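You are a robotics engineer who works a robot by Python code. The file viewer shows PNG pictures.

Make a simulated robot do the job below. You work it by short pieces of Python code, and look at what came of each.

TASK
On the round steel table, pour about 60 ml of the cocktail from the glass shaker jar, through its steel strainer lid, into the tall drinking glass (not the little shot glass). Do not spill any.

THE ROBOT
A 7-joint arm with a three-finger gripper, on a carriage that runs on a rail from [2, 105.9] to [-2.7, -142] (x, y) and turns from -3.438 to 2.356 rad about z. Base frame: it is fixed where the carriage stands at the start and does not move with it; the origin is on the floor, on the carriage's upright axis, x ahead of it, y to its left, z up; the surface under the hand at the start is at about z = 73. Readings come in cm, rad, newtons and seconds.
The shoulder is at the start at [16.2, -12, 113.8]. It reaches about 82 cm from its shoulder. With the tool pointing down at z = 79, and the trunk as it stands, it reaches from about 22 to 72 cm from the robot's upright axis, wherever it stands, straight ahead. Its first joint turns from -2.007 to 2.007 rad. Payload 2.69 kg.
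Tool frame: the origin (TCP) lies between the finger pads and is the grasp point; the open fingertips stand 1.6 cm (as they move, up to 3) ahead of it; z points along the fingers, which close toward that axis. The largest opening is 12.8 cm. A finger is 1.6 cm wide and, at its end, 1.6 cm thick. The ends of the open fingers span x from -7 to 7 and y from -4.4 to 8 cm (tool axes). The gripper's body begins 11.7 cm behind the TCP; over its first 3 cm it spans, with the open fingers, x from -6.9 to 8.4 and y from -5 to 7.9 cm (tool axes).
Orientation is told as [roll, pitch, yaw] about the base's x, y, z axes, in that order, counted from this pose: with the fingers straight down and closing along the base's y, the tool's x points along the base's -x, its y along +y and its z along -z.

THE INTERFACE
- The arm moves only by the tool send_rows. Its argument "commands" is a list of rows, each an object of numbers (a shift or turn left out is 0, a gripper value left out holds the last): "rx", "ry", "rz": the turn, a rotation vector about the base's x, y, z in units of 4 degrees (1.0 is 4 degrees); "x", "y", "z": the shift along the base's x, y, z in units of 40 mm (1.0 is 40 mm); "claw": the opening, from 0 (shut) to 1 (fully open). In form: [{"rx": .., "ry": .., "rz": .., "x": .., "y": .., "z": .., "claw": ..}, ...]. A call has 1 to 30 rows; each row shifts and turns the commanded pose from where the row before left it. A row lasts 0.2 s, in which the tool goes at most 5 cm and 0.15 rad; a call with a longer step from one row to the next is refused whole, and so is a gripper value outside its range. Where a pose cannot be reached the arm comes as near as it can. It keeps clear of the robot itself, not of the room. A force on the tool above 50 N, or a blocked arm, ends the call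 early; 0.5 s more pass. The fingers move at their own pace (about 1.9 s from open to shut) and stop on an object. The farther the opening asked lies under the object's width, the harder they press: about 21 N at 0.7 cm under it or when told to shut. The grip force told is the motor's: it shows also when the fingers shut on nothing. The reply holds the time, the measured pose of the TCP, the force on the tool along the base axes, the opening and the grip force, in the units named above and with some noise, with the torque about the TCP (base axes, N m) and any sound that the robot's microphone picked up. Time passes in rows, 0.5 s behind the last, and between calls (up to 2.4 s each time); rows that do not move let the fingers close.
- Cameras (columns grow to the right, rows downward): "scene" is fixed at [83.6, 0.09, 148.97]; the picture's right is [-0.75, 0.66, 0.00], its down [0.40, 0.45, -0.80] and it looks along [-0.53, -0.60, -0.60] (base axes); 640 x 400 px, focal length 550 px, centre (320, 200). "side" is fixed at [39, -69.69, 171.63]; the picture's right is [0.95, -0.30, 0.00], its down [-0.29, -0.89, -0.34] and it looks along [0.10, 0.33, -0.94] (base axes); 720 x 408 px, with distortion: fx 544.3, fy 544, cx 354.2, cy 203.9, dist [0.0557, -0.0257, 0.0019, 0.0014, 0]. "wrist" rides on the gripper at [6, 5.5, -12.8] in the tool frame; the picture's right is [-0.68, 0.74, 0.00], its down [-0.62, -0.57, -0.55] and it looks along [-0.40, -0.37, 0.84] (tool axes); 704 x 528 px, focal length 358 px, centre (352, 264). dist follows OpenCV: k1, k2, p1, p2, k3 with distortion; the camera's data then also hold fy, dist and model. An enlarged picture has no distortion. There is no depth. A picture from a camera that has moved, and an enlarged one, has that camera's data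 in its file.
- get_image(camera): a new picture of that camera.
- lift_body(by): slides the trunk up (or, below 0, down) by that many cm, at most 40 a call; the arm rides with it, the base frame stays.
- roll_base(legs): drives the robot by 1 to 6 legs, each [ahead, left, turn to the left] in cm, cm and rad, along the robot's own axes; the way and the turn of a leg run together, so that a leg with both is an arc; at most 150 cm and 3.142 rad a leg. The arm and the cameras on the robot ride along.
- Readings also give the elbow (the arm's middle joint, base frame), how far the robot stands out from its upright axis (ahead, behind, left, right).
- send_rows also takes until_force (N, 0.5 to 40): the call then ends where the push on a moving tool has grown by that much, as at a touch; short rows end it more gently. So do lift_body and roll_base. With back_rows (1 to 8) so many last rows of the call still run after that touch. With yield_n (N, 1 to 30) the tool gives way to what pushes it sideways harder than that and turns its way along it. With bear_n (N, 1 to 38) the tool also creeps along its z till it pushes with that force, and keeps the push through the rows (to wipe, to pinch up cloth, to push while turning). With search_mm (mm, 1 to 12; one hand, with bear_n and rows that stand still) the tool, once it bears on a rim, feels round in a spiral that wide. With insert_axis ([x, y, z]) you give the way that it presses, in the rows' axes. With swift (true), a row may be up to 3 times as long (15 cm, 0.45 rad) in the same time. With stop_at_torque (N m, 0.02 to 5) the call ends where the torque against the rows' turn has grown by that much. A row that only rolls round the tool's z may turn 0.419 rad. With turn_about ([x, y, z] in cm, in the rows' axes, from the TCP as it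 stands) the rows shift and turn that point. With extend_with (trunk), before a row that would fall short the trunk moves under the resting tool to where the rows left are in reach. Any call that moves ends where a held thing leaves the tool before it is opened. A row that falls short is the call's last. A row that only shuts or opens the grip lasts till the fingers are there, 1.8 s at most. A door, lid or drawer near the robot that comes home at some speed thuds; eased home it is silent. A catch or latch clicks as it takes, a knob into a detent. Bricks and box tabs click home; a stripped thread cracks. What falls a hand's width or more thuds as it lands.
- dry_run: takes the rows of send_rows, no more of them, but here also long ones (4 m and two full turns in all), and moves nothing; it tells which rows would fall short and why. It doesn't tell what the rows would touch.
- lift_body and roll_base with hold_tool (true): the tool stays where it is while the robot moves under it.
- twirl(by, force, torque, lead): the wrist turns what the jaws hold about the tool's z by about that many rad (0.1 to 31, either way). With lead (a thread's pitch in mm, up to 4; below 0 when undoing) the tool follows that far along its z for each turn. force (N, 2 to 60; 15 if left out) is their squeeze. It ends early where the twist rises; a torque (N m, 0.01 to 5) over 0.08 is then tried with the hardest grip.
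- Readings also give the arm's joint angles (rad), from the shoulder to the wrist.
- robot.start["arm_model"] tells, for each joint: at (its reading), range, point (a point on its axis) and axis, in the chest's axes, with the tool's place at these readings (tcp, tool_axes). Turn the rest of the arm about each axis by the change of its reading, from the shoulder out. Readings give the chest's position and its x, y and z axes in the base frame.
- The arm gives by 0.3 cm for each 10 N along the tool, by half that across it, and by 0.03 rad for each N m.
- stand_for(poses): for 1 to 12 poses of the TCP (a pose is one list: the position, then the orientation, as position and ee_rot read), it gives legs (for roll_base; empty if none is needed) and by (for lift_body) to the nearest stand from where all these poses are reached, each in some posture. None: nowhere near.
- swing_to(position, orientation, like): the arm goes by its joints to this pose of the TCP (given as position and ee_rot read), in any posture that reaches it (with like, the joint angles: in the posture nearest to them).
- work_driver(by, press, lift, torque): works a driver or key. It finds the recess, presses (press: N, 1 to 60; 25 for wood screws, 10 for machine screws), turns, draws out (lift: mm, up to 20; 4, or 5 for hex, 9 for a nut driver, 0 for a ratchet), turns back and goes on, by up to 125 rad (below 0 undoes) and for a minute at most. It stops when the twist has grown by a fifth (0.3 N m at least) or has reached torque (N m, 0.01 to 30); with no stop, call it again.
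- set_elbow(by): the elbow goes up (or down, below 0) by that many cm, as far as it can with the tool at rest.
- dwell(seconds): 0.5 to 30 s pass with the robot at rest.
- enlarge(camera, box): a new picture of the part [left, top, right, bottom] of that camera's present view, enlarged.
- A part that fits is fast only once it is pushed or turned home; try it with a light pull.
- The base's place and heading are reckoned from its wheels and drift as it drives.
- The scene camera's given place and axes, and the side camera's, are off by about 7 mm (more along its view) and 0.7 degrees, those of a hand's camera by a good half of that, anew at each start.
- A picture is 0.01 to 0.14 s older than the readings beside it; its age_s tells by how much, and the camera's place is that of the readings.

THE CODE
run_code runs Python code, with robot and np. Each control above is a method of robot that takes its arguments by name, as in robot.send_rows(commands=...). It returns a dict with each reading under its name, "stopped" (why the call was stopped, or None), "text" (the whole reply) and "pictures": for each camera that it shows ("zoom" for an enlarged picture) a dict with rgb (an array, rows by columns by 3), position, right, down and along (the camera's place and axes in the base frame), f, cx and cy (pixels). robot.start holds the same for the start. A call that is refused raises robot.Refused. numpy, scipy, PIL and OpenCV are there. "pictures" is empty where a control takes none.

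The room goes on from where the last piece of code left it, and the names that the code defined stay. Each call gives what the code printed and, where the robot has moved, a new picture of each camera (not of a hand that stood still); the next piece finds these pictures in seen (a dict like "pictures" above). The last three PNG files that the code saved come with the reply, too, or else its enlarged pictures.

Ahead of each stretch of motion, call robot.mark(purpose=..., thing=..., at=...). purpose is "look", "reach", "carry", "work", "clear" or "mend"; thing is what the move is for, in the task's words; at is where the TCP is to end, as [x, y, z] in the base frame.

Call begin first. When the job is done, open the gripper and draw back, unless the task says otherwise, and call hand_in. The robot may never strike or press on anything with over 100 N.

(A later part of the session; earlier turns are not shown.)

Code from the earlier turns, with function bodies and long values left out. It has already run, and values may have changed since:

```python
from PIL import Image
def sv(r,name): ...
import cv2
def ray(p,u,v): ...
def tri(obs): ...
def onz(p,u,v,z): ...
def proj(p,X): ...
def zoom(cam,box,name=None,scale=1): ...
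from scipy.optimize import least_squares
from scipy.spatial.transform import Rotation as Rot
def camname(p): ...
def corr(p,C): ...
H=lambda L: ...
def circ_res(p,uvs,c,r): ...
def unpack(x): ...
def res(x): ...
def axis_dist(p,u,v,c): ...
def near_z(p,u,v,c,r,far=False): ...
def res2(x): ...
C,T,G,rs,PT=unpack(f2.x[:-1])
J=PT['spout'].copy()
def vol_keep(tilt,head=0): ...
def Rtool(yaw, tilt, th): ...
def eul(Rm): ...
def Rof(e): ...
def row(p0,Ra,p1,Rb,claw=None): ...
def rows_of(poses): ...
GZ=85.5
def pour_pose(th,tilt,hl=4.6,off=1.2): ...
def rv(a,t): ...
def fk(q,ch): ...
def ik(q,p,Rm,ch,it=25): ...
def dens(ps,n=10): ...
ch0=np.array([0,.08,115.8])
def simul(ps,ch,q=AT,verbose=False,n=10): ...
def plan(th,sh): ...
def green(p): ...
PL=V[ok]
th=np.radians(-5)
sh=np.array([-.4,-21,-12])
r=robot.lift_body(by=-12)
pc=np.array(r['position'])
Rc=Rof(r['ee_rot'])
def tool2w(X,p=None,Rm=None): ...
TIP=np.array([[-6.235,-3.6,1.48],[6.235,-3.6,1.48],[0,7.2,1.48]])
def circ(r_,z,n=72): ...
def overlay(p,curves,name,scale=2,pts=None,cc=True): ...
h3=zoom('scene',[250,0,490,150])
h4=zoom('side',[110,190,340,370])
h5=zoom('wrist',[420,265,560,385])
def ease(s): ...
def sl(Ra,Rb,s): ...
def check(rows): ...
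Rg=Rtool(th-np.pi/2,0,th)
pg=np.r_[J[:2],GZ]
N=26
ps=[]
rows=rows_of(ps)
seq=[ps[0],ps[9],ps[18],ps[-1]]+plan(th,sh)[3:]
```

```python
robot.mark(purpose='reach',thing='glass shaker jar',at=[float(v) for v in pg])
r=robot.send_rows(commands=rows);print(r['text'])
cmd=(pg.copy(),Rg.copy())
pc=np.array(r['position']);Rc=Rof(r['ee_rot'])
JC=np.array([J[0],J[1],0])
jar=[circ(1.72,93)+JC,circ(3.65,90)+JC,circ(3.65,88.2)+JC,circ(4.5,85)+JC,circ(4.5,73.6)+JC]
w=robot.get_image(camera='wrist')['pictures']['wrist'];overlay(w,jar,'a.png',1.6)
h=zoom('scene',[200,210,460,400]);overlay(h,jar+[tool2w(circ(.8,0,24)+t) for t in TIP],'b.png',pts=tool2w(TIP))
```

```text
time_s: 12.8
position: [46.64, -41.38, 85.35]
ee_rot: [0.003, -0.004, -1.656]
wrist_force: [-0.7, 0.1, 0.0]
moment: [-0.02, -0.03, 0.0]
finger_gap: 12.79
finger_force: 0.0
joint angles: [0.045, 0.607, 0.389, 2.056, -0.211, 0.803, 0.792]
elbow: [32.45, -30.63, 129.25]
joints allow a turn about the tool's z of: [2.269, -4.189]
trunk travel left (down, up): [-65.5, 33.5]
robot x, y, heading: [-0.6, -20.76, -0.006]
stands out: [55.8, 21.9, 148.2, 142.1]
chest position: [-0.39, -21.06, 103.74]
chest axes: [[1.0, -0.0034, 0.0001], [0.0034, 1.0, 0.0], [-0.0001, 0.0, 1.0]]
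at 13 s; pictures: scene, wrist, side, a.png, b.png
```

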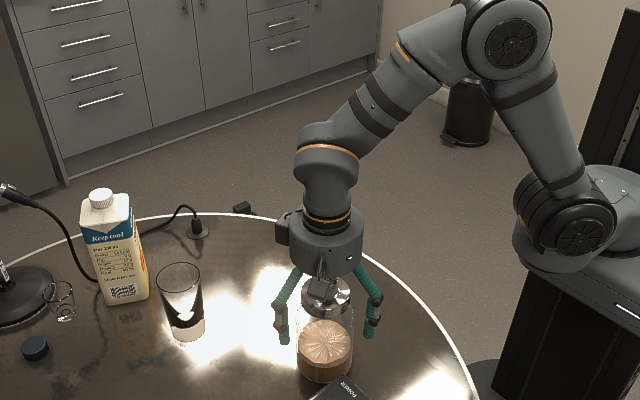

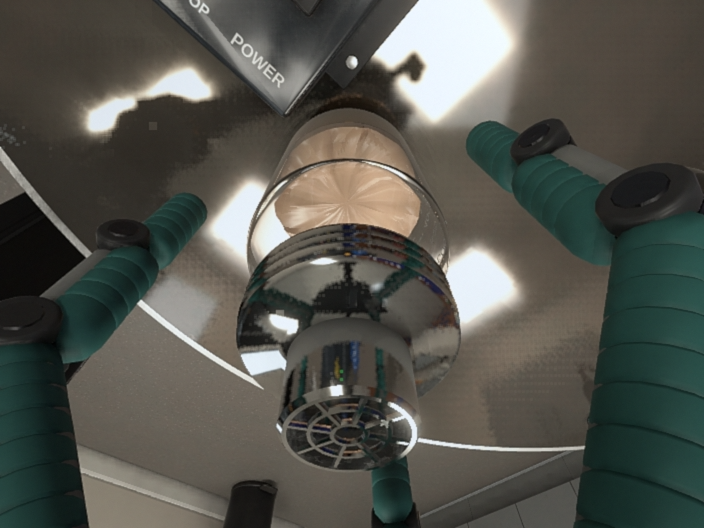

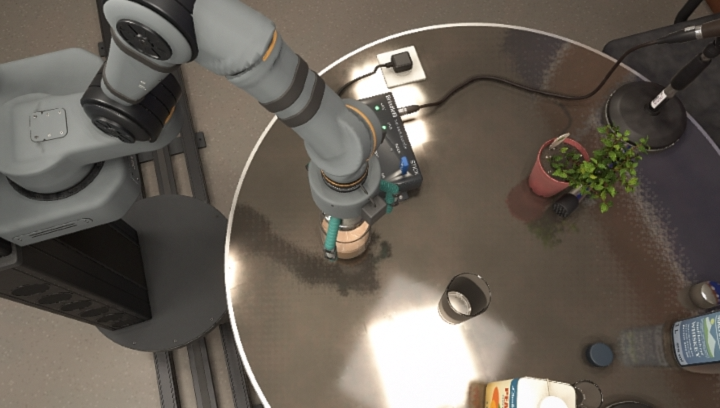

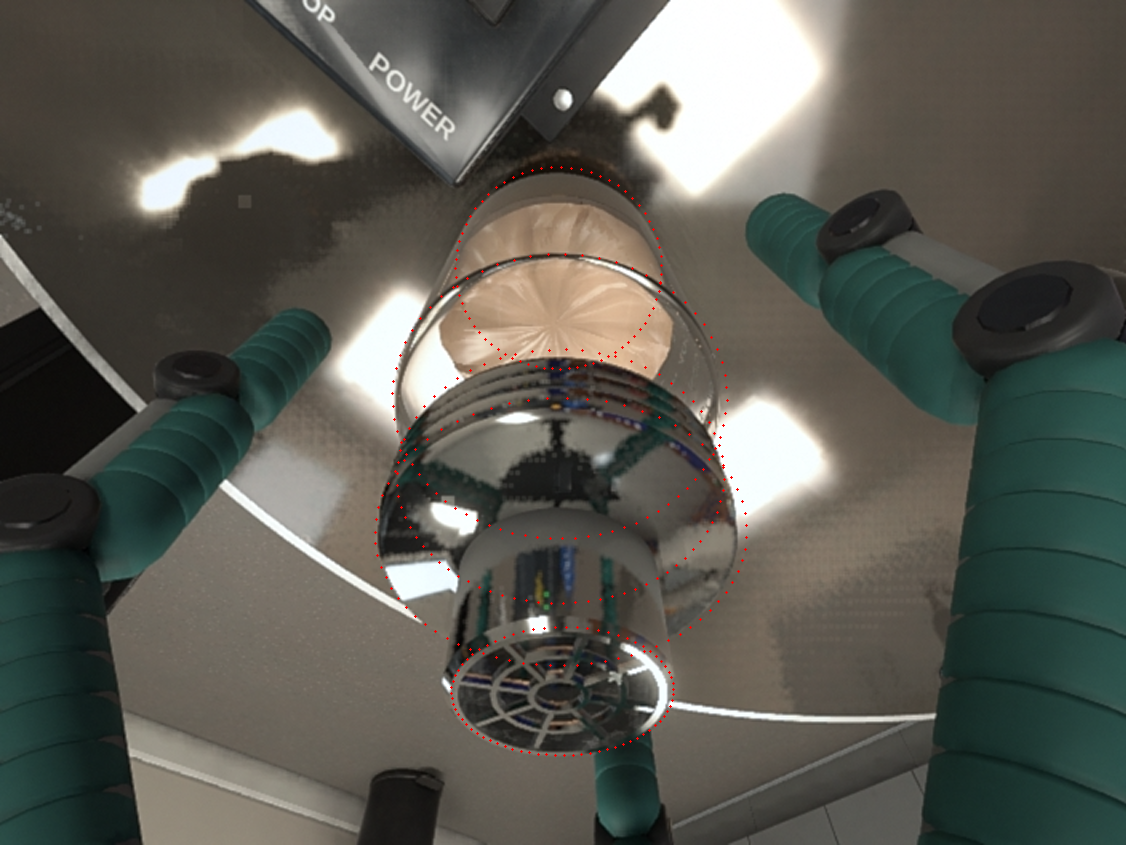

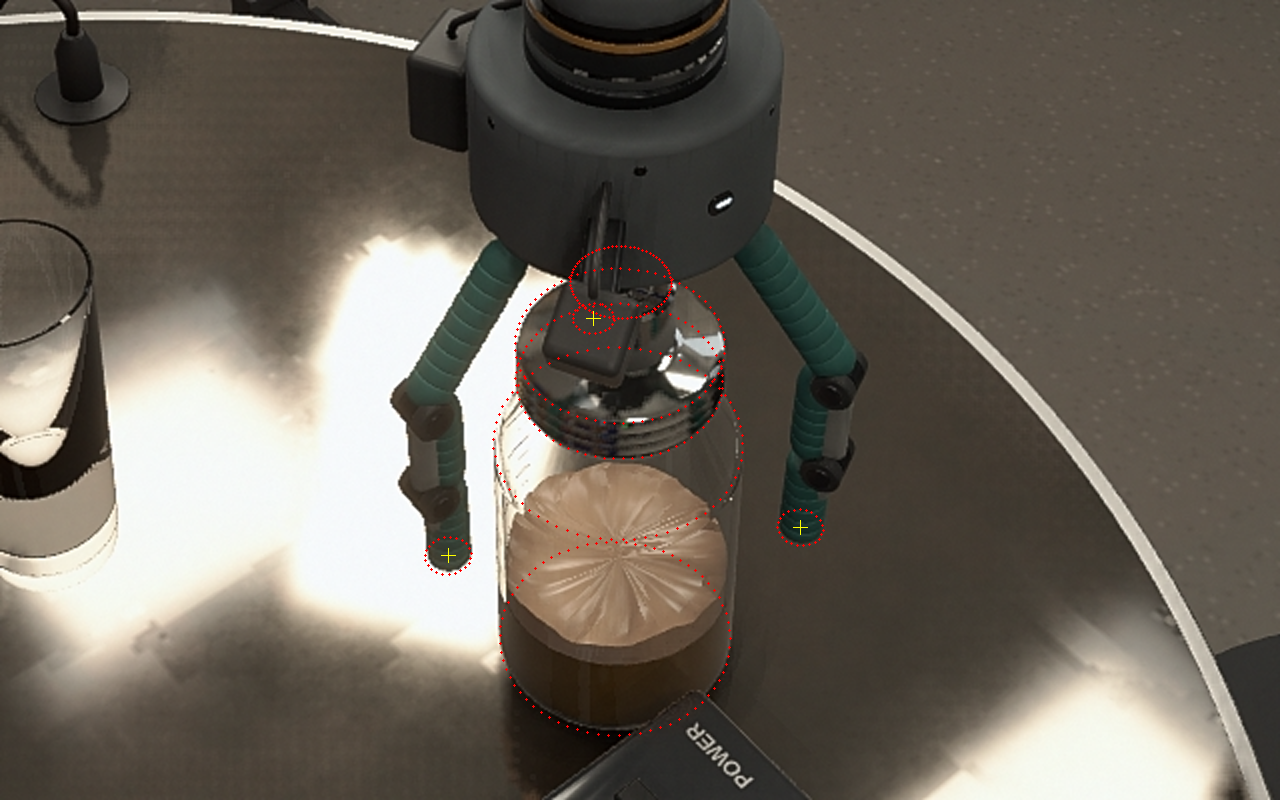

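```python
w_before=w
r=robot.send_rows(commands=[dict(claw=0.55)]);print(r['text'])
pc=np.array(r['position']);Rc=Rof(r['ee_rot'])
w=robot.get_image(camera='wrist')['pictures']['wrist'];overlay(w,jar,'a.png',1.6)
h=zoom('scene',[230,250,430,390],'b.png',2)
```

```text
time_s: 14.0
position: [46.6, -41.37, 85.39]
ee_rot: [0.003, -0.004, -1.656]
wrist_force: [-1.6, -0.4, 1.5]
mean force: [-0.49, -0.2, 0.37]
moment: [0.0, 0.01, 0.01]
finger_gap: 8.93
finger_force: 20.8
joint angles: [0.045, 0.607, 0.389, 2.056, -0.211, 0.805, 0.791]
elbow: [32.45, -30.63, 129.25]
joints allow a turn about the tool's z of: [2.269, -4.189]
trunk travel left (down, up): [-65.5, 33.5]
robot x, y, heading: [-0.6, -20.76, -0.006]
stands out: [55.3, 21.8, 148.2, 142.1]
chest position: [-0.4, -21.06, 103.74]
chest axes: [[1.0, -0.0034, 0.0002], [0.0034, 1.0, 0.0], [-0.0002, 0.0, 1.0]]
at 14 s; pictures: scene, wrist, side, a.png, b.png
```

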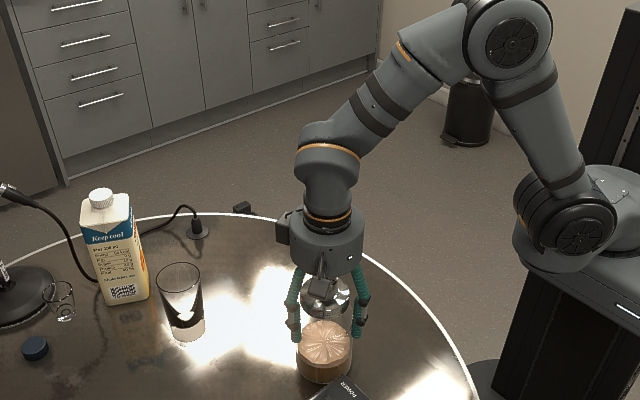

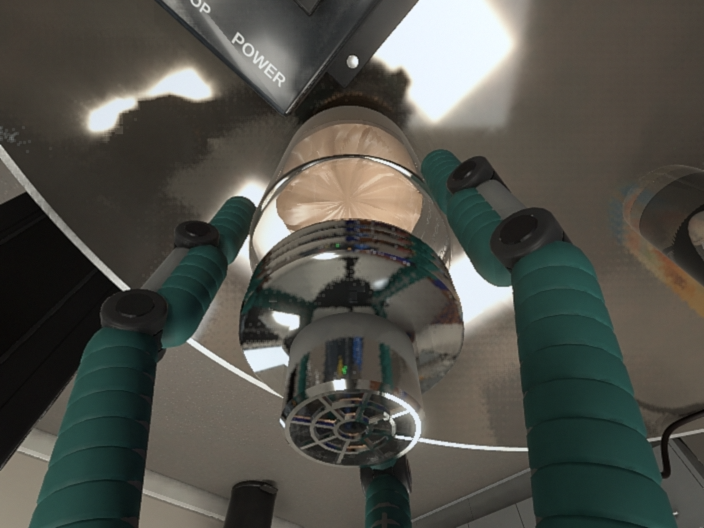

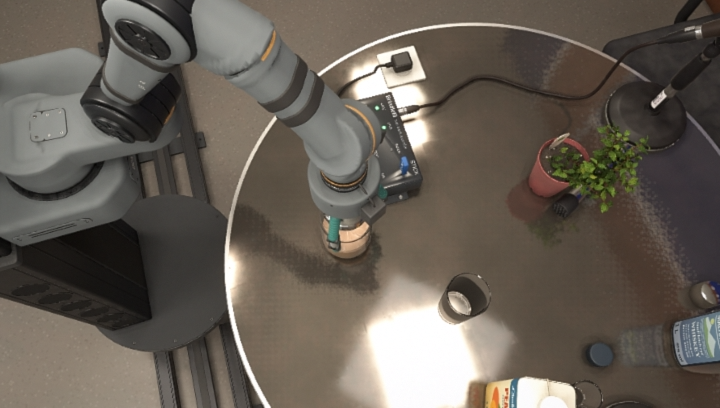

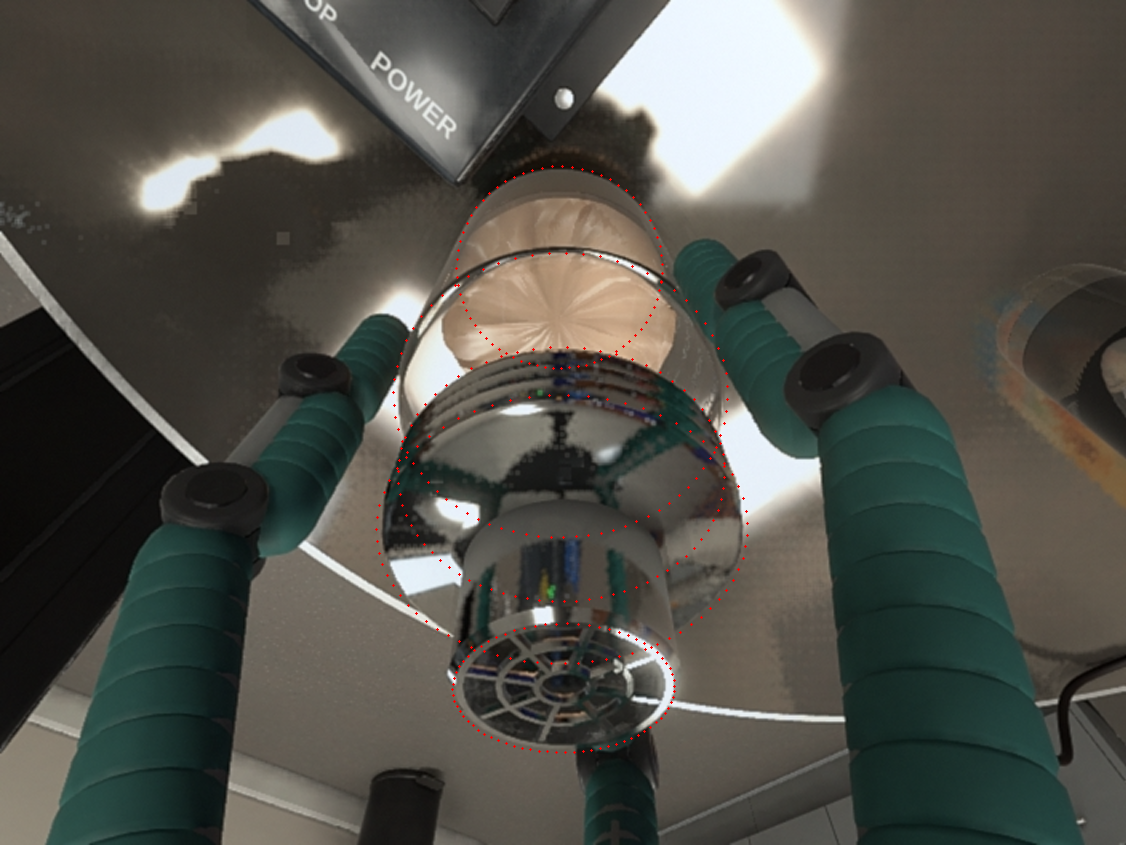

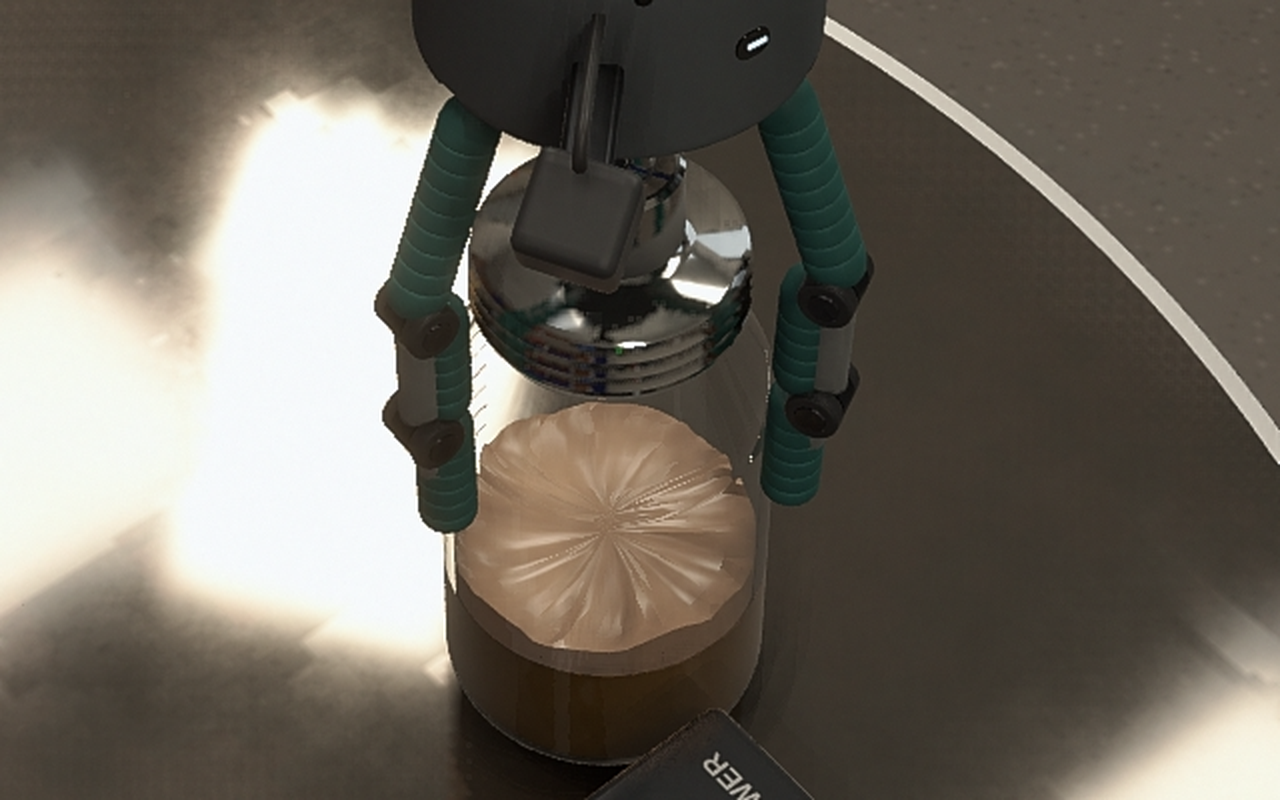

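```python
from scipy.interpolate import CubicSpline,PchipInterpolator
w_grip=w
L=93.0-85.4
prof=[(-L,1.9),(-L+2.2,1.9),(-L+2.8,3.65),(-L+4.8,3.65),(-L+6.3,4.25),(-L+8,4.5)]+[(-L+z,4.5) for z in np.arange(9,20.1,1)]
JARP=np.concatenate([circ(r_,z,48) for z,r_ in prof])
HAND=np.concatenate([circ(5,z,48) for z in np.arange(-11.7,-18,-1)]+[circ(4.6,z,24) for z in np.arange(-19,-33,-2)]+[circ(1.5,z,12)+[5.7*np.cos(a),5.7*np.sin(a),0] for z in np.arange(-11,3,1) for a in np.radians([90,210,330])])
def cyl_d(X,c,r_,top): 
    a=np.maximum(np.hypot(X[:,0]-c[0],X[:,1]-c[1])-r_,0);b=np.maximum(X[:,2]-top,0);return np.hypot(a,b).min()
def box_d(X,lo,hi): return np.linalg.norm(np.maximum(np.maximum(np.array(lo)-X,X-np.array(hi)),0),axis=1).min()
from scipy.spatial import cKDTree
KP=cKDTree(PL)
def clear(p,Rm):
    X=tool2w(np.r_[JARP,HAND],p,Rm)
    return np.array([cyl_d(X,G,3.4,88.1),box_d(X,[47,-37,73],[64,-17,81]),KP.query(X)[0].min(),box_d(X,[58,-83,73],[69,-73,95.5])])
def Rt(t): return Rtool(th-np.pi/2,t,th)
pp75=pour_pose(th,76,6.3)[0];print(pp75)
kn=np.array([0,.16,.40,.68,1.]);KW=np.array([np.r_[pg,0],[46.7,-42,91,2],[52,-45,96,24],[61.5,-50.5,97,54],np.r_[pp75,76]])
spl=CubicSpline(kn,KW,bc_type=((1,np.array([0,0,34,0.])),'natural'))
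def carry(s):
    v=spl(s);return v[:3],Rt(max(v[3],0))
for s in np.linspace(0,1,21): print(round(s,2),spl(s),clear(*carry(s)))
for t,hl in ((80,5.6),(84,4.8),(88,4.6),(92,4.6),(95,4.6),(97,4.6)): print(t,pour_pose(th,t,hl)[0],clear(*pour_pose(th,t,hl)))
q=np.array(r['joint angles']);ch=np.array(r['chest position'])
print(simul([carry(s) for s in np.linspace(0,1,11)],ch,q,True,n=4))
```

```text
[ 69.56 -60.71  94.09]
0.0 [ 46.48 -41.37  85.5    0.  ] [15.11  0.   24.42 28.72]
0.05 [ 46.44 -41.43  87.25   0.  ] [15.07  0.04 24.44 28.83]
0.1 [ 46.44 -41.61  89.01   0.36] [14.89  0.16 24.45 28.92]
0.15 [ 46.63 -41.92  90.69   1.6 ] [14.53  0.47 24.32 28.45]
0.2 [ 47.14 -42.36  92.16   4.18] [13.66  0.93 23.81 27.66]
0.25 [ 47.99 -42.9   93.42   8.03] [12.23  1.56 22.78 26.58]
0.3 [ 49.12 -43.53  94.46  12.82] [10.52  2.59 21.34 25.38]
0.35 [ 50.47 -44.24  95.32  18.25] [ 8.74  3.83 19.86 24.17]
0.4 [ 52. -45.  96.  24.] [ 7.08  5.11 18.41 23.09]
0.45 [ 53.65 -45.8   96.51  29.79] [ 5.74  6.39 15.62 21.79]
0.5 [ 55.38 -46.66  96.87  35.49] [ 4.87  7.68 12.77 20.45]
0.55 [ 57.13 -47.59  97.09  41.03] [ 4.38  8.97 10.14 19.2 ]
0.6 [ 58.87 -48.61  97.16  46.3 ] [ 4.32 10.57  7.81 18.05]
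0.65 [ 60.55 -49.75  97.1   51.24] [ 4.46 12.61  5.9  16.89]
0.7 [ 62.11 -51.03  96.91  55.75] [ 4.13 14.1   4.53 15.6 ]
0.75 [ 63.55 -52.43  96.61  59.81] [ 3.76 14.71  3.91 14.17]
0.8 [ 64.88 -53.95  96.22  63.5 ] [ 3.37 15.53  4.2  12.64]
0.85 [ 66.13 -55.56  95.76  66.89] [ 3.4  16.62  4.45 11.01]
0.9 [ 67.31 -57.24  95.23  70.05] [ 3.55 17.83  5.3   9.32]
0.95 [ 68.45 -58.97  94.67  73.06] [ 3.51 19.    6.37  7.58]
1.0 [ 69.56 -60.71  94.09  76.  ] [ 3.62 20.14  7.41  5.92]
80 [ 69.56 -60.71  93.94] [ 2.95 19.88  7.39  5.92]
84 [ 69.53 -60.71  93.68] [ 1.83 19.43  7.42  5.92]
88 [ 69.45 -60.7   94.01] [ 1.33 19.21  7.62  5.92]
92 [ 69.34 -60.69  94.55] [ 1.04 19.1   7.98  5.93]
95 [ 69.23 -60.68  94.94] [ 0.78 19.03  8.34  5.93]
97 [ 69.15 -60.68  95.2 ] [ 0.59 18.98  8.61  5.93]
0 [ 0.05  0.61  0.39  2.05 -0.21  0.82  0.79] 0.0001 0.319 elbow [ 32.43 -30.5  129.01] wrist [ 46.48 -41.36 113.5 ]
1 [ 0.08  0.58  0.31  2.   -0.25  0.97  0.74] 0.0 0.32 elbow [ 30.75 -29.59 130.07] wrist [ 46.27 -41.6  117.01]
2 [ 0.11  0.58  0.23  1.97 -0.22  1.03  0.67] 0.0 0.317 elbow [ 28.88 -28.96 130.93] wrist [ 45.11 -42.18 120.09]
3 [ 0.14  0.59  0.16  1.99 -0.07  0.96  0.55] 0.0 0.304 elbow [ 27.03 -28.61 131.57] wrist [ 42.92 -42.99 121.77]
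4 [0.19 0.6  0.11 2.06 0.22 0.8  0.36] 0.0 0.253 elbow [ 25.77 -28.9  131.87] wrist [ 40.65 -44.01 121.58]
5 [0.26 0.57 0.13 2.14 0.67 0.65 0.01] 0.0 0.182 elbow [ 25.54 -30.33 131.8 ] wrist [ 39.18 -45.24 119.67]
6 [ 0.29  0.58  0.21  2.18  1.22  0.63 -0.54] 0.0 0.159 elbow [ 26.76 -32.71 131.09] wrist [ 38.7  -46.85 116.5 ]
7 [ 0.25  0.67  0.36  2.14  1.55  0.78 -0.99] 0.0 0.2 elbow [ 28.98 -35.71 129.32] wrist [ 39.05 -49.01 112.67]
8 [ 0.24  0.71  0.54  2.05  1.68  0.95 -1.24] 0.0 0.244 elbow [ 31.07 -39.28 126.64] wrist [ 39.92 -51.77 108.72]
9 [ 0.27  0.7   0.71  1.91  1.72  1.1  -1.37] 0.0 0.278 elbow [ 32.81 -42.86 123.25] wrist [ 41.09 -54.95 104.79]
10 [ 0.31  0.66  0.88  1.73  1.73  1.21 -1.43] 0.0 0.302 elbow [ 34.23 -46.13 119.26] wrist [ 42.5  -58.34 100.87]
(np.float64(5.776348254463971e-05), np.float64(0.15651561925502636), array([1.64, 1.64, 0.43, 0.39, 1.13, 1.65, 1.57]), np.float64(0.1457659629585325))
at 14 s; pictures: none, as the robot has not moved
```

```python
N=30;ps=[carry(s) for s in 0.35*np.linspace(0,1,N+1)+0.65*ease(np.linspace(0,1,N+1))]
ps[0]=cmd
rows=rows_of(ps);print(check(rows))
robot.mark(purpose='carry',thing='glass shaker jar',at=[float(v) for v in ps[-1][0]])
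r=robot.send_rows(commands=rows);print(r['text']);cmd=ps[-1]
def tilt_of(Rm): return np.degrees(np.arccos(-Rm[2,2]))
if r['stopped'] is None:
    r=robot.dwell(seconds=6);print(r['text'])
pc=np.array(r['position']);Rc=Rof(r['ee_rot']);print(tilt_of(Rc))
def jarc(): return [tool2w(circ(r_,z)) for r_,z in((1.72,-L),(3.65,-L+3),(3.65,-L+4.8),(4.5,-L+8),(4.5,-L+19.4))]
rimc=circ(G[3],G[2])+[G[0],G[1],0]
w=robot.get_image(camera='wrist')['pictures']['wrist'];overlay(w,jarc()+[rimc],'a.png',1.6)
h=zoom('scene',[20,170,300,350]);overlay(h,jarc()+[rimc],'b.png')
```

```text
(30, np.float64(1.77), np.float64(5.07))
time_s: 20.6
position: [69.62, -60.74, 93.82]
ee_rot: [1.319, -0.006, -1.655]
wrist_force: [-0.3, 0.0, -7.0]
moment: [0.04, 0.35, -0.02]
finger_gap: 8.93
finger_force: 21.2
joint angles: [0.297, 0.677, 0.888, 1.721, 1.73, 1.196, -1.422]
elbow: [34.06, -45.85, 119.02]
joints allow a turn about the tool's z of: [4.538, -2.618]
trunk travel left (down, up): [-65.5, 33.5]
robot x, y, heading: [-0.6, -20.76, -0.006]
stands out: [74.4, 21.9, 148.2, 142.1]
chest position: [-0.3, -21.12, 103.9]
chest axes: [[1.0, -0.0034, -0.0007], [0.0034, 1.0, 0.0004], [0.0007, -0.0004, 1.0]]
time_s: 26.6
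position: [69.6, -60.75, 93.78]
ee_rot: [1.331, 0.0, -1.655]
wrist_force: [-0.2, -0.1, -6.6]
mean force: [-0.1, 0.05, -6.88]
moment: [0.01, 0.34, -0.04]
finger_gap: 8.93
finger_force: 21.0
joint angles: [0.295, 0.682, 0.899, 1.721, 1.73, 1.218, -1.438]
elbow: [34.66, -46.14, 119.09]
trunk travel left (down, up): [-65.5, 33.5]
robot x, y, heading: [-0.6, -20.76, -0.006]
stands out: [74.3, 21.9, 148.2, 142.1]
chest position: [-0.29, -21.13, 103.9]
chest axes: [[1.0, -0.0034, -0.0008], [0.0034, 1.0, 0.0004], [0.0008, -0.0004, 1.0]]
76.26068253191256
at 27 s; pictures: scene, wrist, side, a.png, b.png
```

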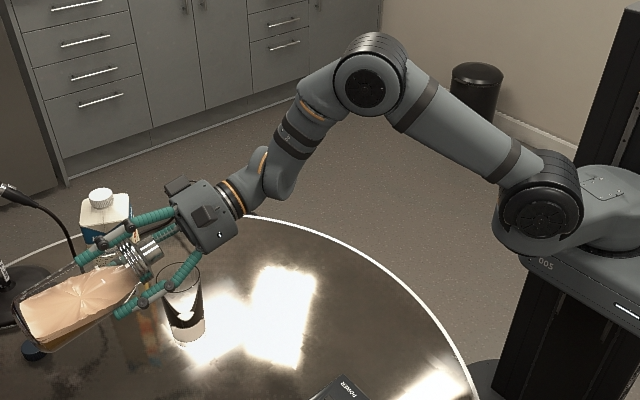

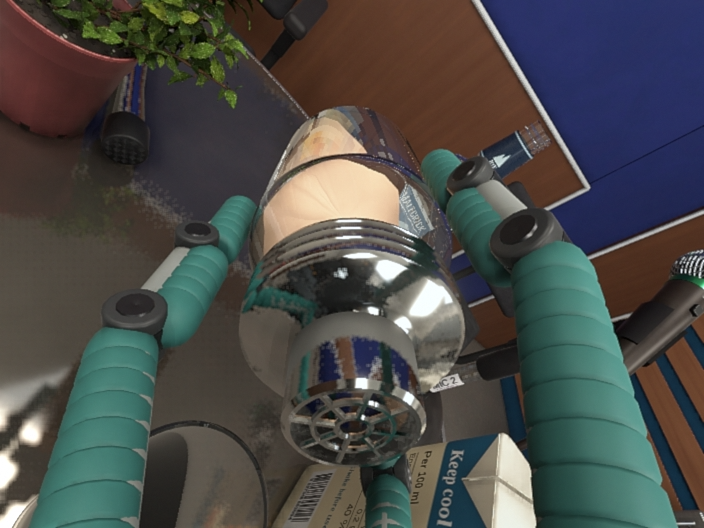

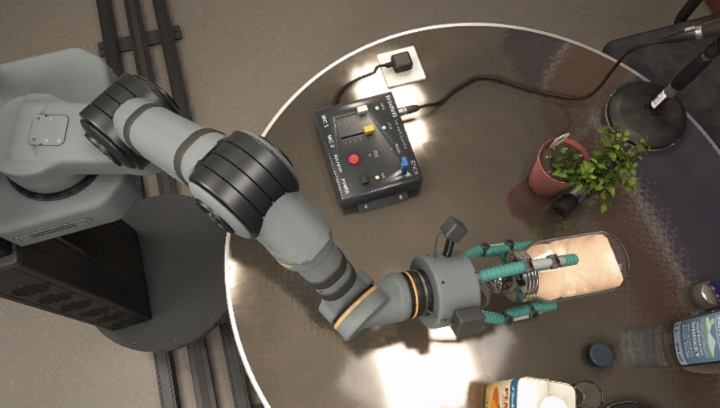

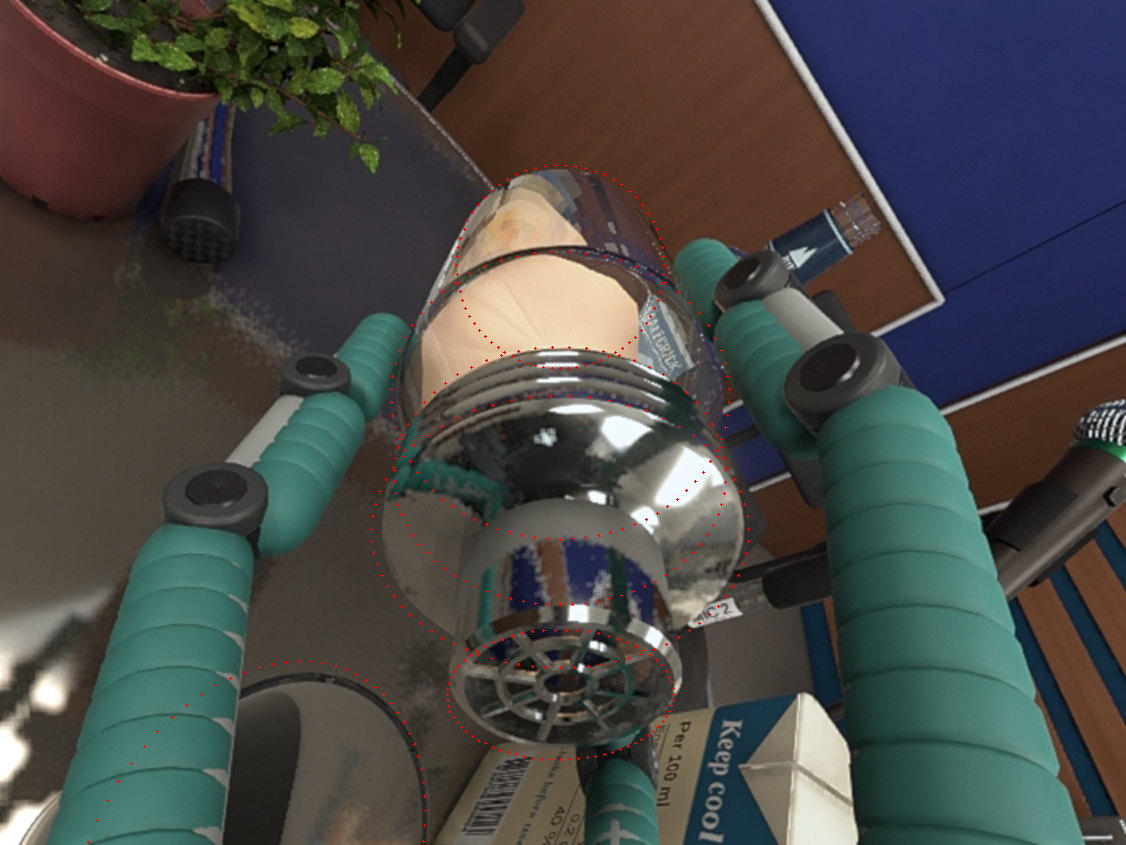

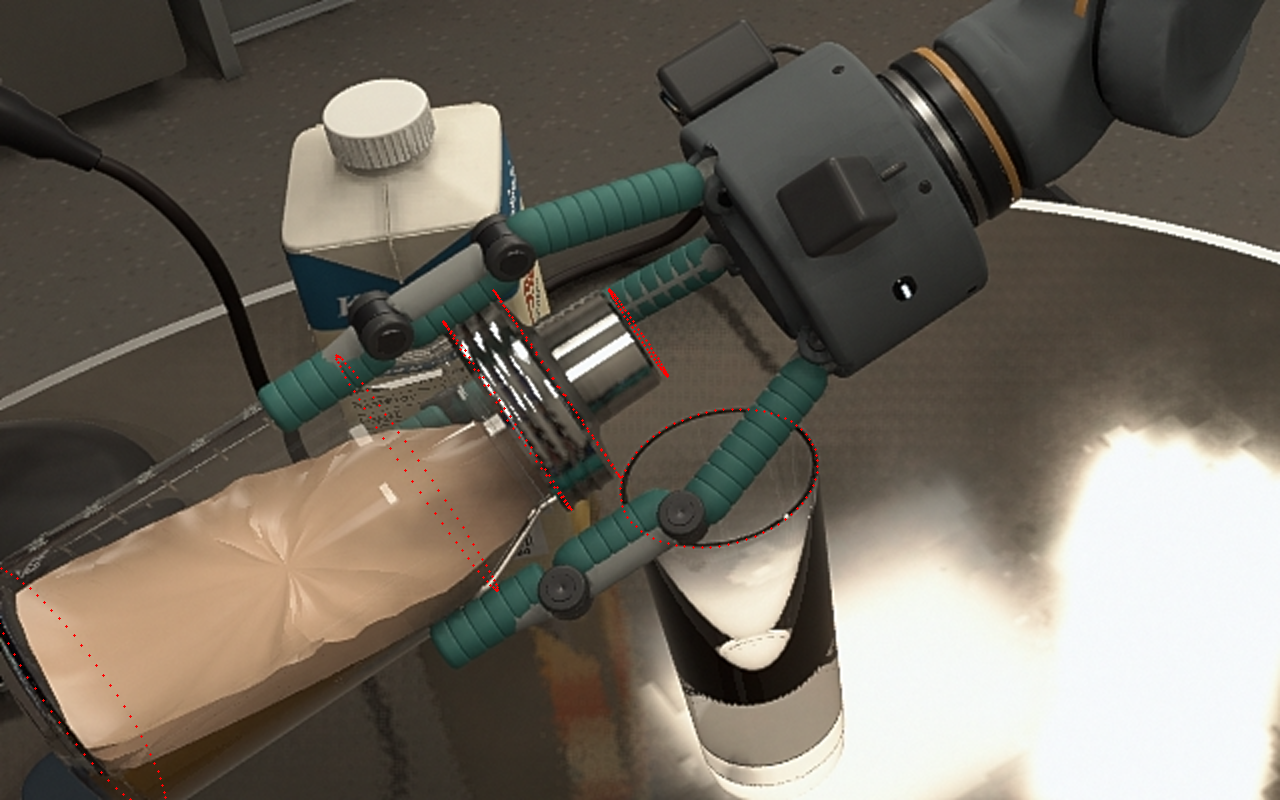

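```python
W0=6.88;L=7.5
GB=[130,255,250,350]
def gpic(): return zoom('scene',GB)
ref=gpic();refq=corr(ref,C)
def gmask(z0,z1,rr=2.3):
    X=np.concatenate([circ(rr,z)+[G[0],G[1],0] for z in (z0,z1)]);m=np.zeros(ref['rgb'].shape[:2],np.uint8)
    cv2.fillConvexPoly(m,cv2.convexHull(proj(refq,X).astype(np.int32)),1);return m>0
M=gmask(75,77)
def changed(p):
    a=cv2.GaussianBlur(p['rgb'],(0,0),2).astype(float);b=cv2.GaussianBlur(ref['rgb'],(0,0),2).astype(float)
    return float((np.abs(a-b).max(2)[M]>35).mean())
print('still',changed(gpic()))
tl=76.
def hl_of(t): return float(np.interp(t,[76,84,120],[6.3,4.85,4.85]))
def off_of(t): return float(np.interp(t,[76,84],[1.1,1.0]))
def tilt_to(t1,n):
    global tl,cmd,r
    ps=[cmd]+[pour_pose(th,t,hl_of(t),off_of(t)) for t in np.linspace(tl,t1,n+1)[1:]]
    r=robot.send_rows(commands=rows_of(ps));cmd=ps[-1];tl=t1
    return r
robot.mark(purpose='work',thing='cocktail from the glass shaker jar into the tall drinking glass',at=[float(v) for v in pour_pose(th,93,4.85,1.0)[0]])
for t1,n in ((80,4),(83.5,4),(87,5)):
    tilt_to(t1,n);p=gpic();c=changed(p)
    print(t1,r['time_s'],r['position'],round(tilt_of(Rof(r['ee_rot'])),2),r['wrist_force'],r['stopped'],c)
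    if c>.05 or r['stopped']: break
pc=np.array(r['position']);Rc=Rof(r['ee_rot'])
h=zoom('scene',[20,170,300,355]);overlay(h,[],'b.png')
w=robot.get_image(camera='wrist')['pictures']['wrist'];overlay(w,[rimc],'a.png',1.6)
```

```text
still 0.0
80 28.0 [69.56, -60.76, 93.72] 79.81 [0.3, 1.0, -5.7] None 0.0
83.5 30.0 [69.19, -60.78, 93.62] 83.77 [0.1, 1.5, -6.5] None 0.0
87 31.4 [69.2, -60.66, 93.96] 86.92 [-0.1, 0.0, -7.2] None 0.0
at 31 s; pictures: scene, wrist, side, b.png, a.png
```

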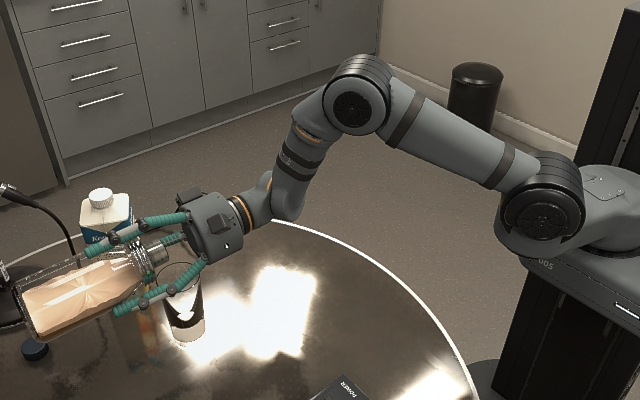

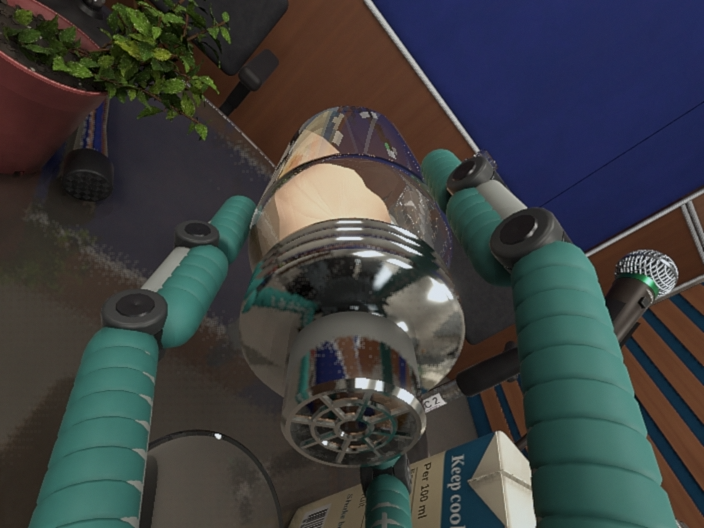

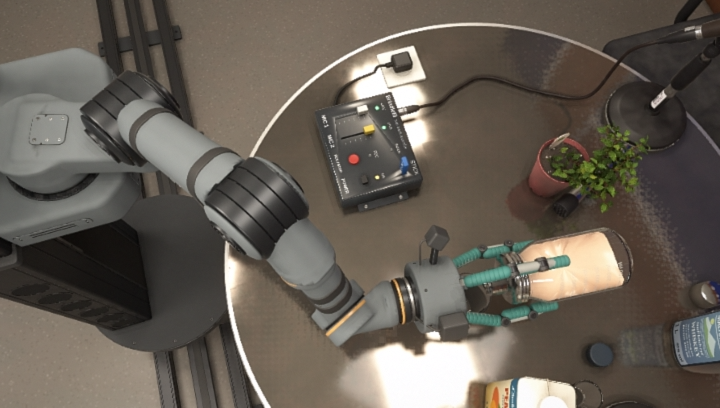

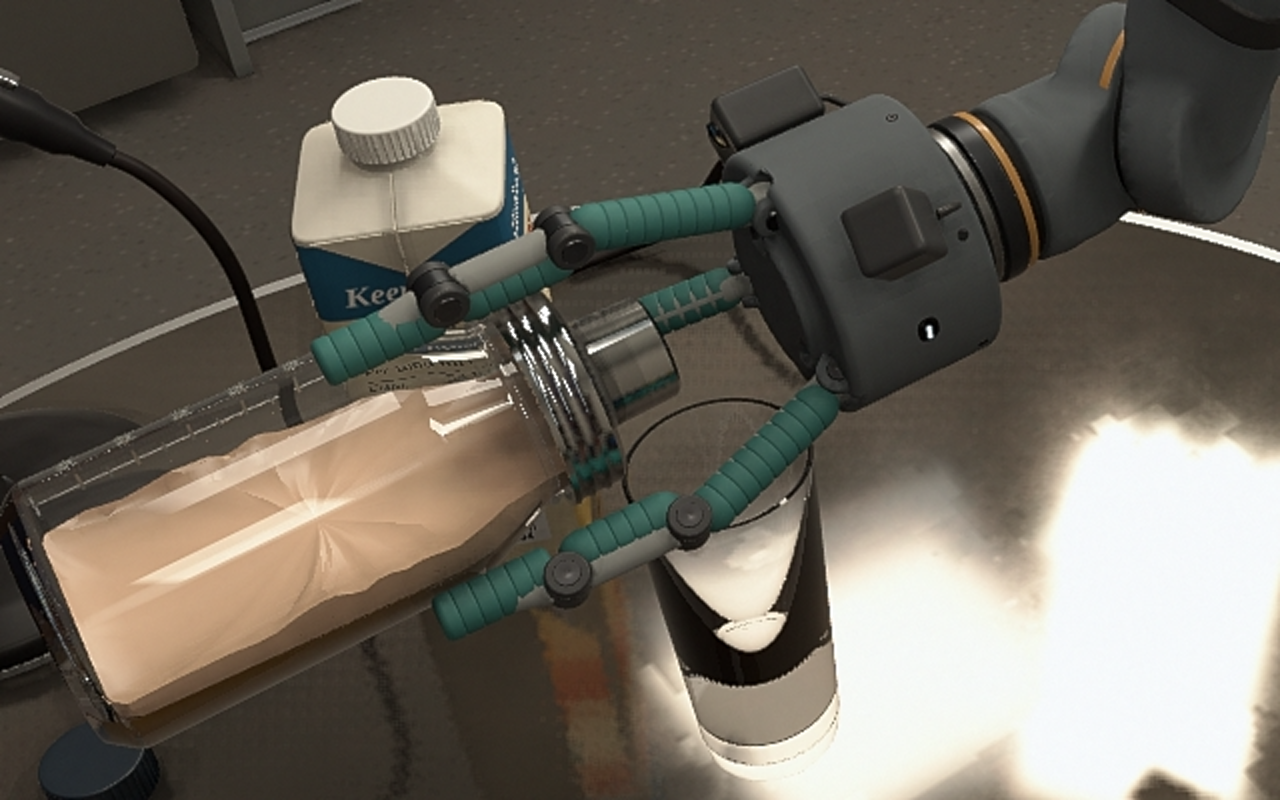

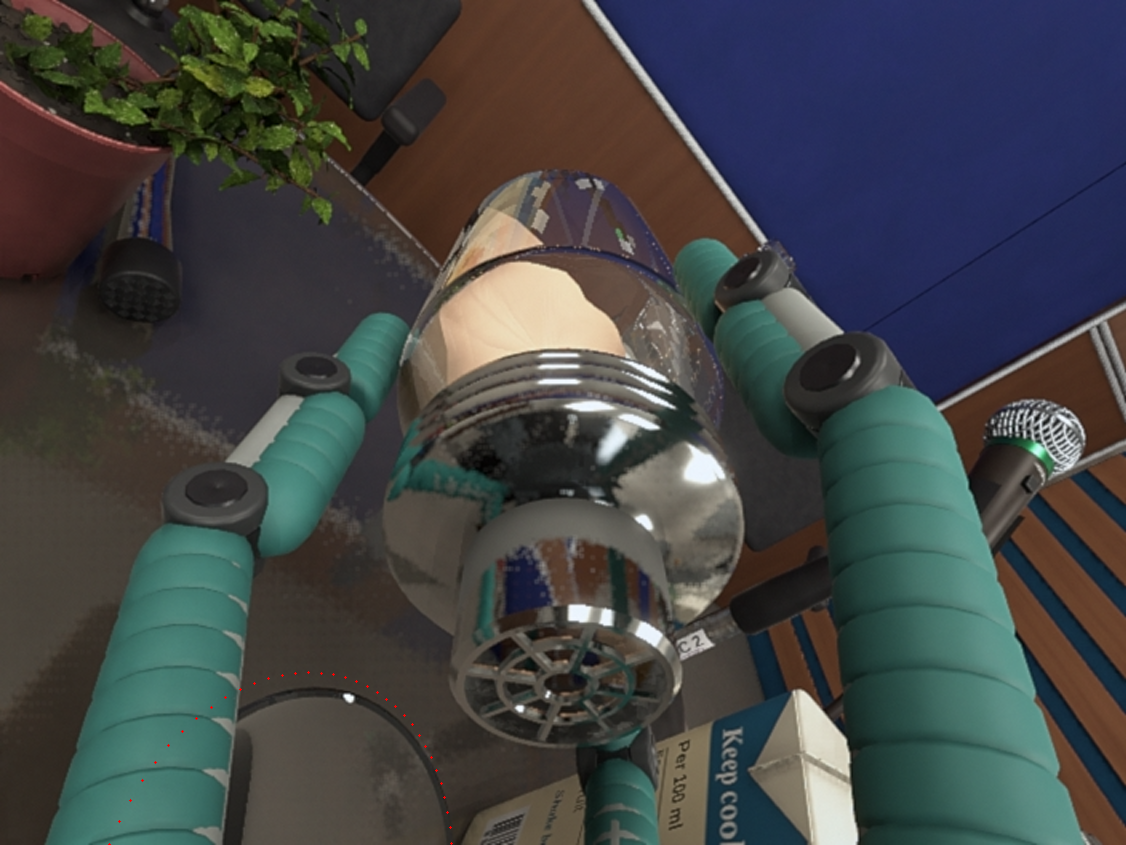

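```python
wq=corr(w,C)
rp=[(240,708),(280,691),(320,688),(360,699),(400,730),(430,775),(447,835)]
X=np.array([onz(wq,u/1.6,v/1.6,G[2]) for u,v in rp])
f3=least_squares(lambda c:np.hypot(X[:,0]-c[0],X[:,1]-c[1])-3.38,G[:2]);print('rim centre by wrist',f3.x,f3.fun)
o,d=ray(wq,565/1.6,685/1.6);ot=Rc.T@(o-pc);dt=Rc.T@d
t=-(ot[:2]@dt[:2])/(dt[:2]@dt[:2]);print('spout in tool',ot+t*dt)
lip=tool2w([0,-1.6,-L])[0];print('lip',lip)
h=zoom('side',[400,240,560,340]);overlay(h,jarc()[:2]+[rimc],'a.png',pts=np.array([lip,G[:3]]))
```

```text
rim centre by wrist [ 60.28 -59.95] [-0.05  0.01  0.03  0.02 -0.02 -0.01 -0.01]
spout in tool [-0.1   0.11 -7.54]
lip [ 61.65 -60.    92.77]
at 31 s; pictures: a.png
```

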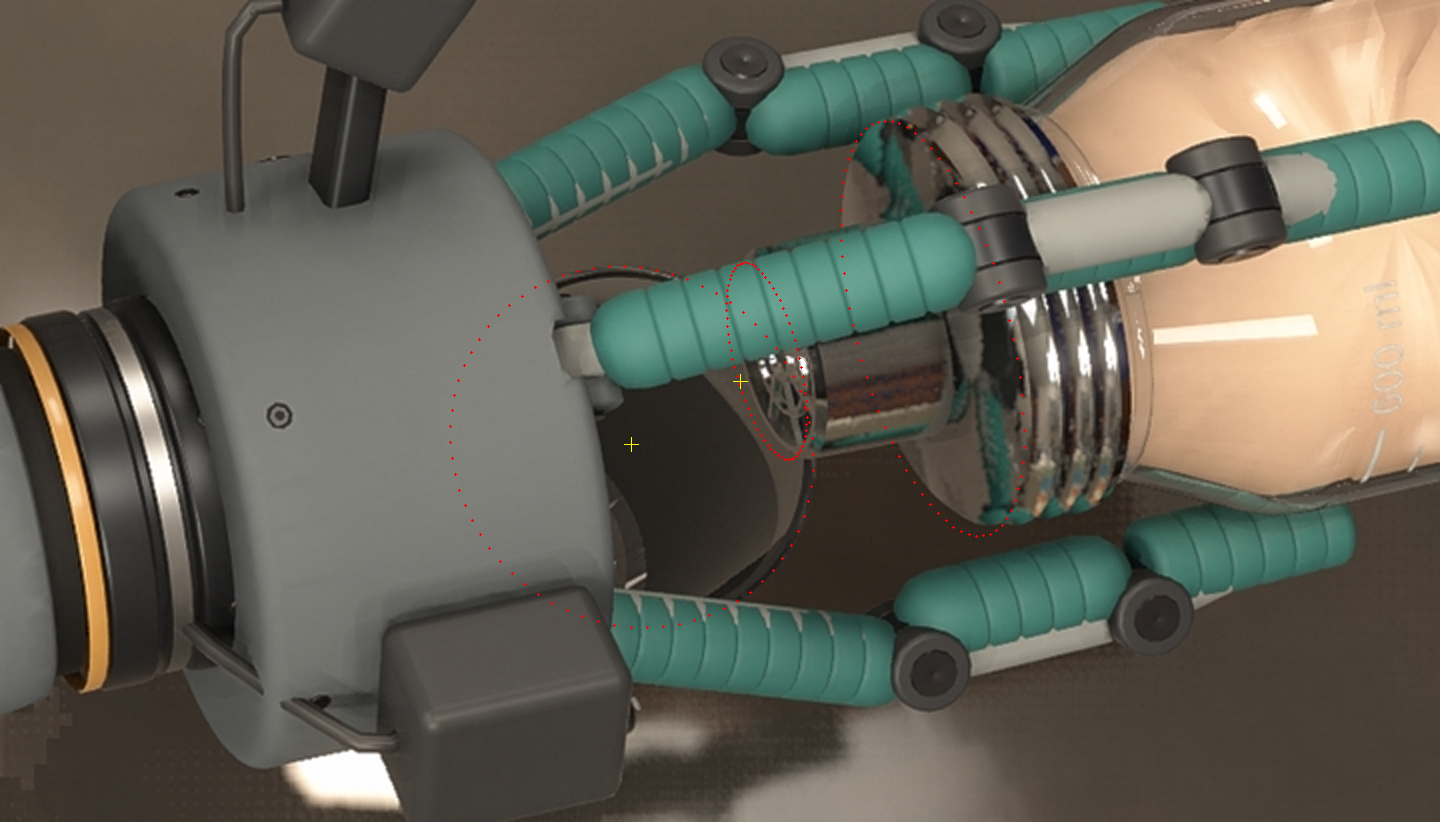

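```python
def off_of(t): return float(np.interp(t,[76,84,87,89],[1.1,1.0,1.0,0.7]))
for t1,n in ((89,4),(90.3,3),(91.5,3)):
    tilt_to(t1,n);p=gpic();c=changed(p)
    print(t1,r['time_s'],r['position'],round(tilt_of(Rof(r['ee_rot'])),2),r['wrist_force'],r['stopped'],c)
    if c>.05 or r['stopped']: break
pc=np.array(r['position']);Rc=Rof(r['ee_rot'])
h=zoom('scene',[90,225,290,350]);overlay(h,[],'b.png')
w=zoom('wrist',[130,300,434,528],'a.png',1.4)
```

```text
89 32.5 [68.87, -60.71, 94.23] 89.04 [0.5, -0.5, -7.3] None 0.0
90.3 33.5 [68.94, -60.72, 94.53] 90.81 [-0.7, -1.0, -7.3] None 0.0
91.5 34.4 [68.88, -60.65, 94.6] 91.67 [-1.2, 0.6, -7.1] None 0.0
at 34 s; pictures: scene, wrist, side, b.png, a.png
```

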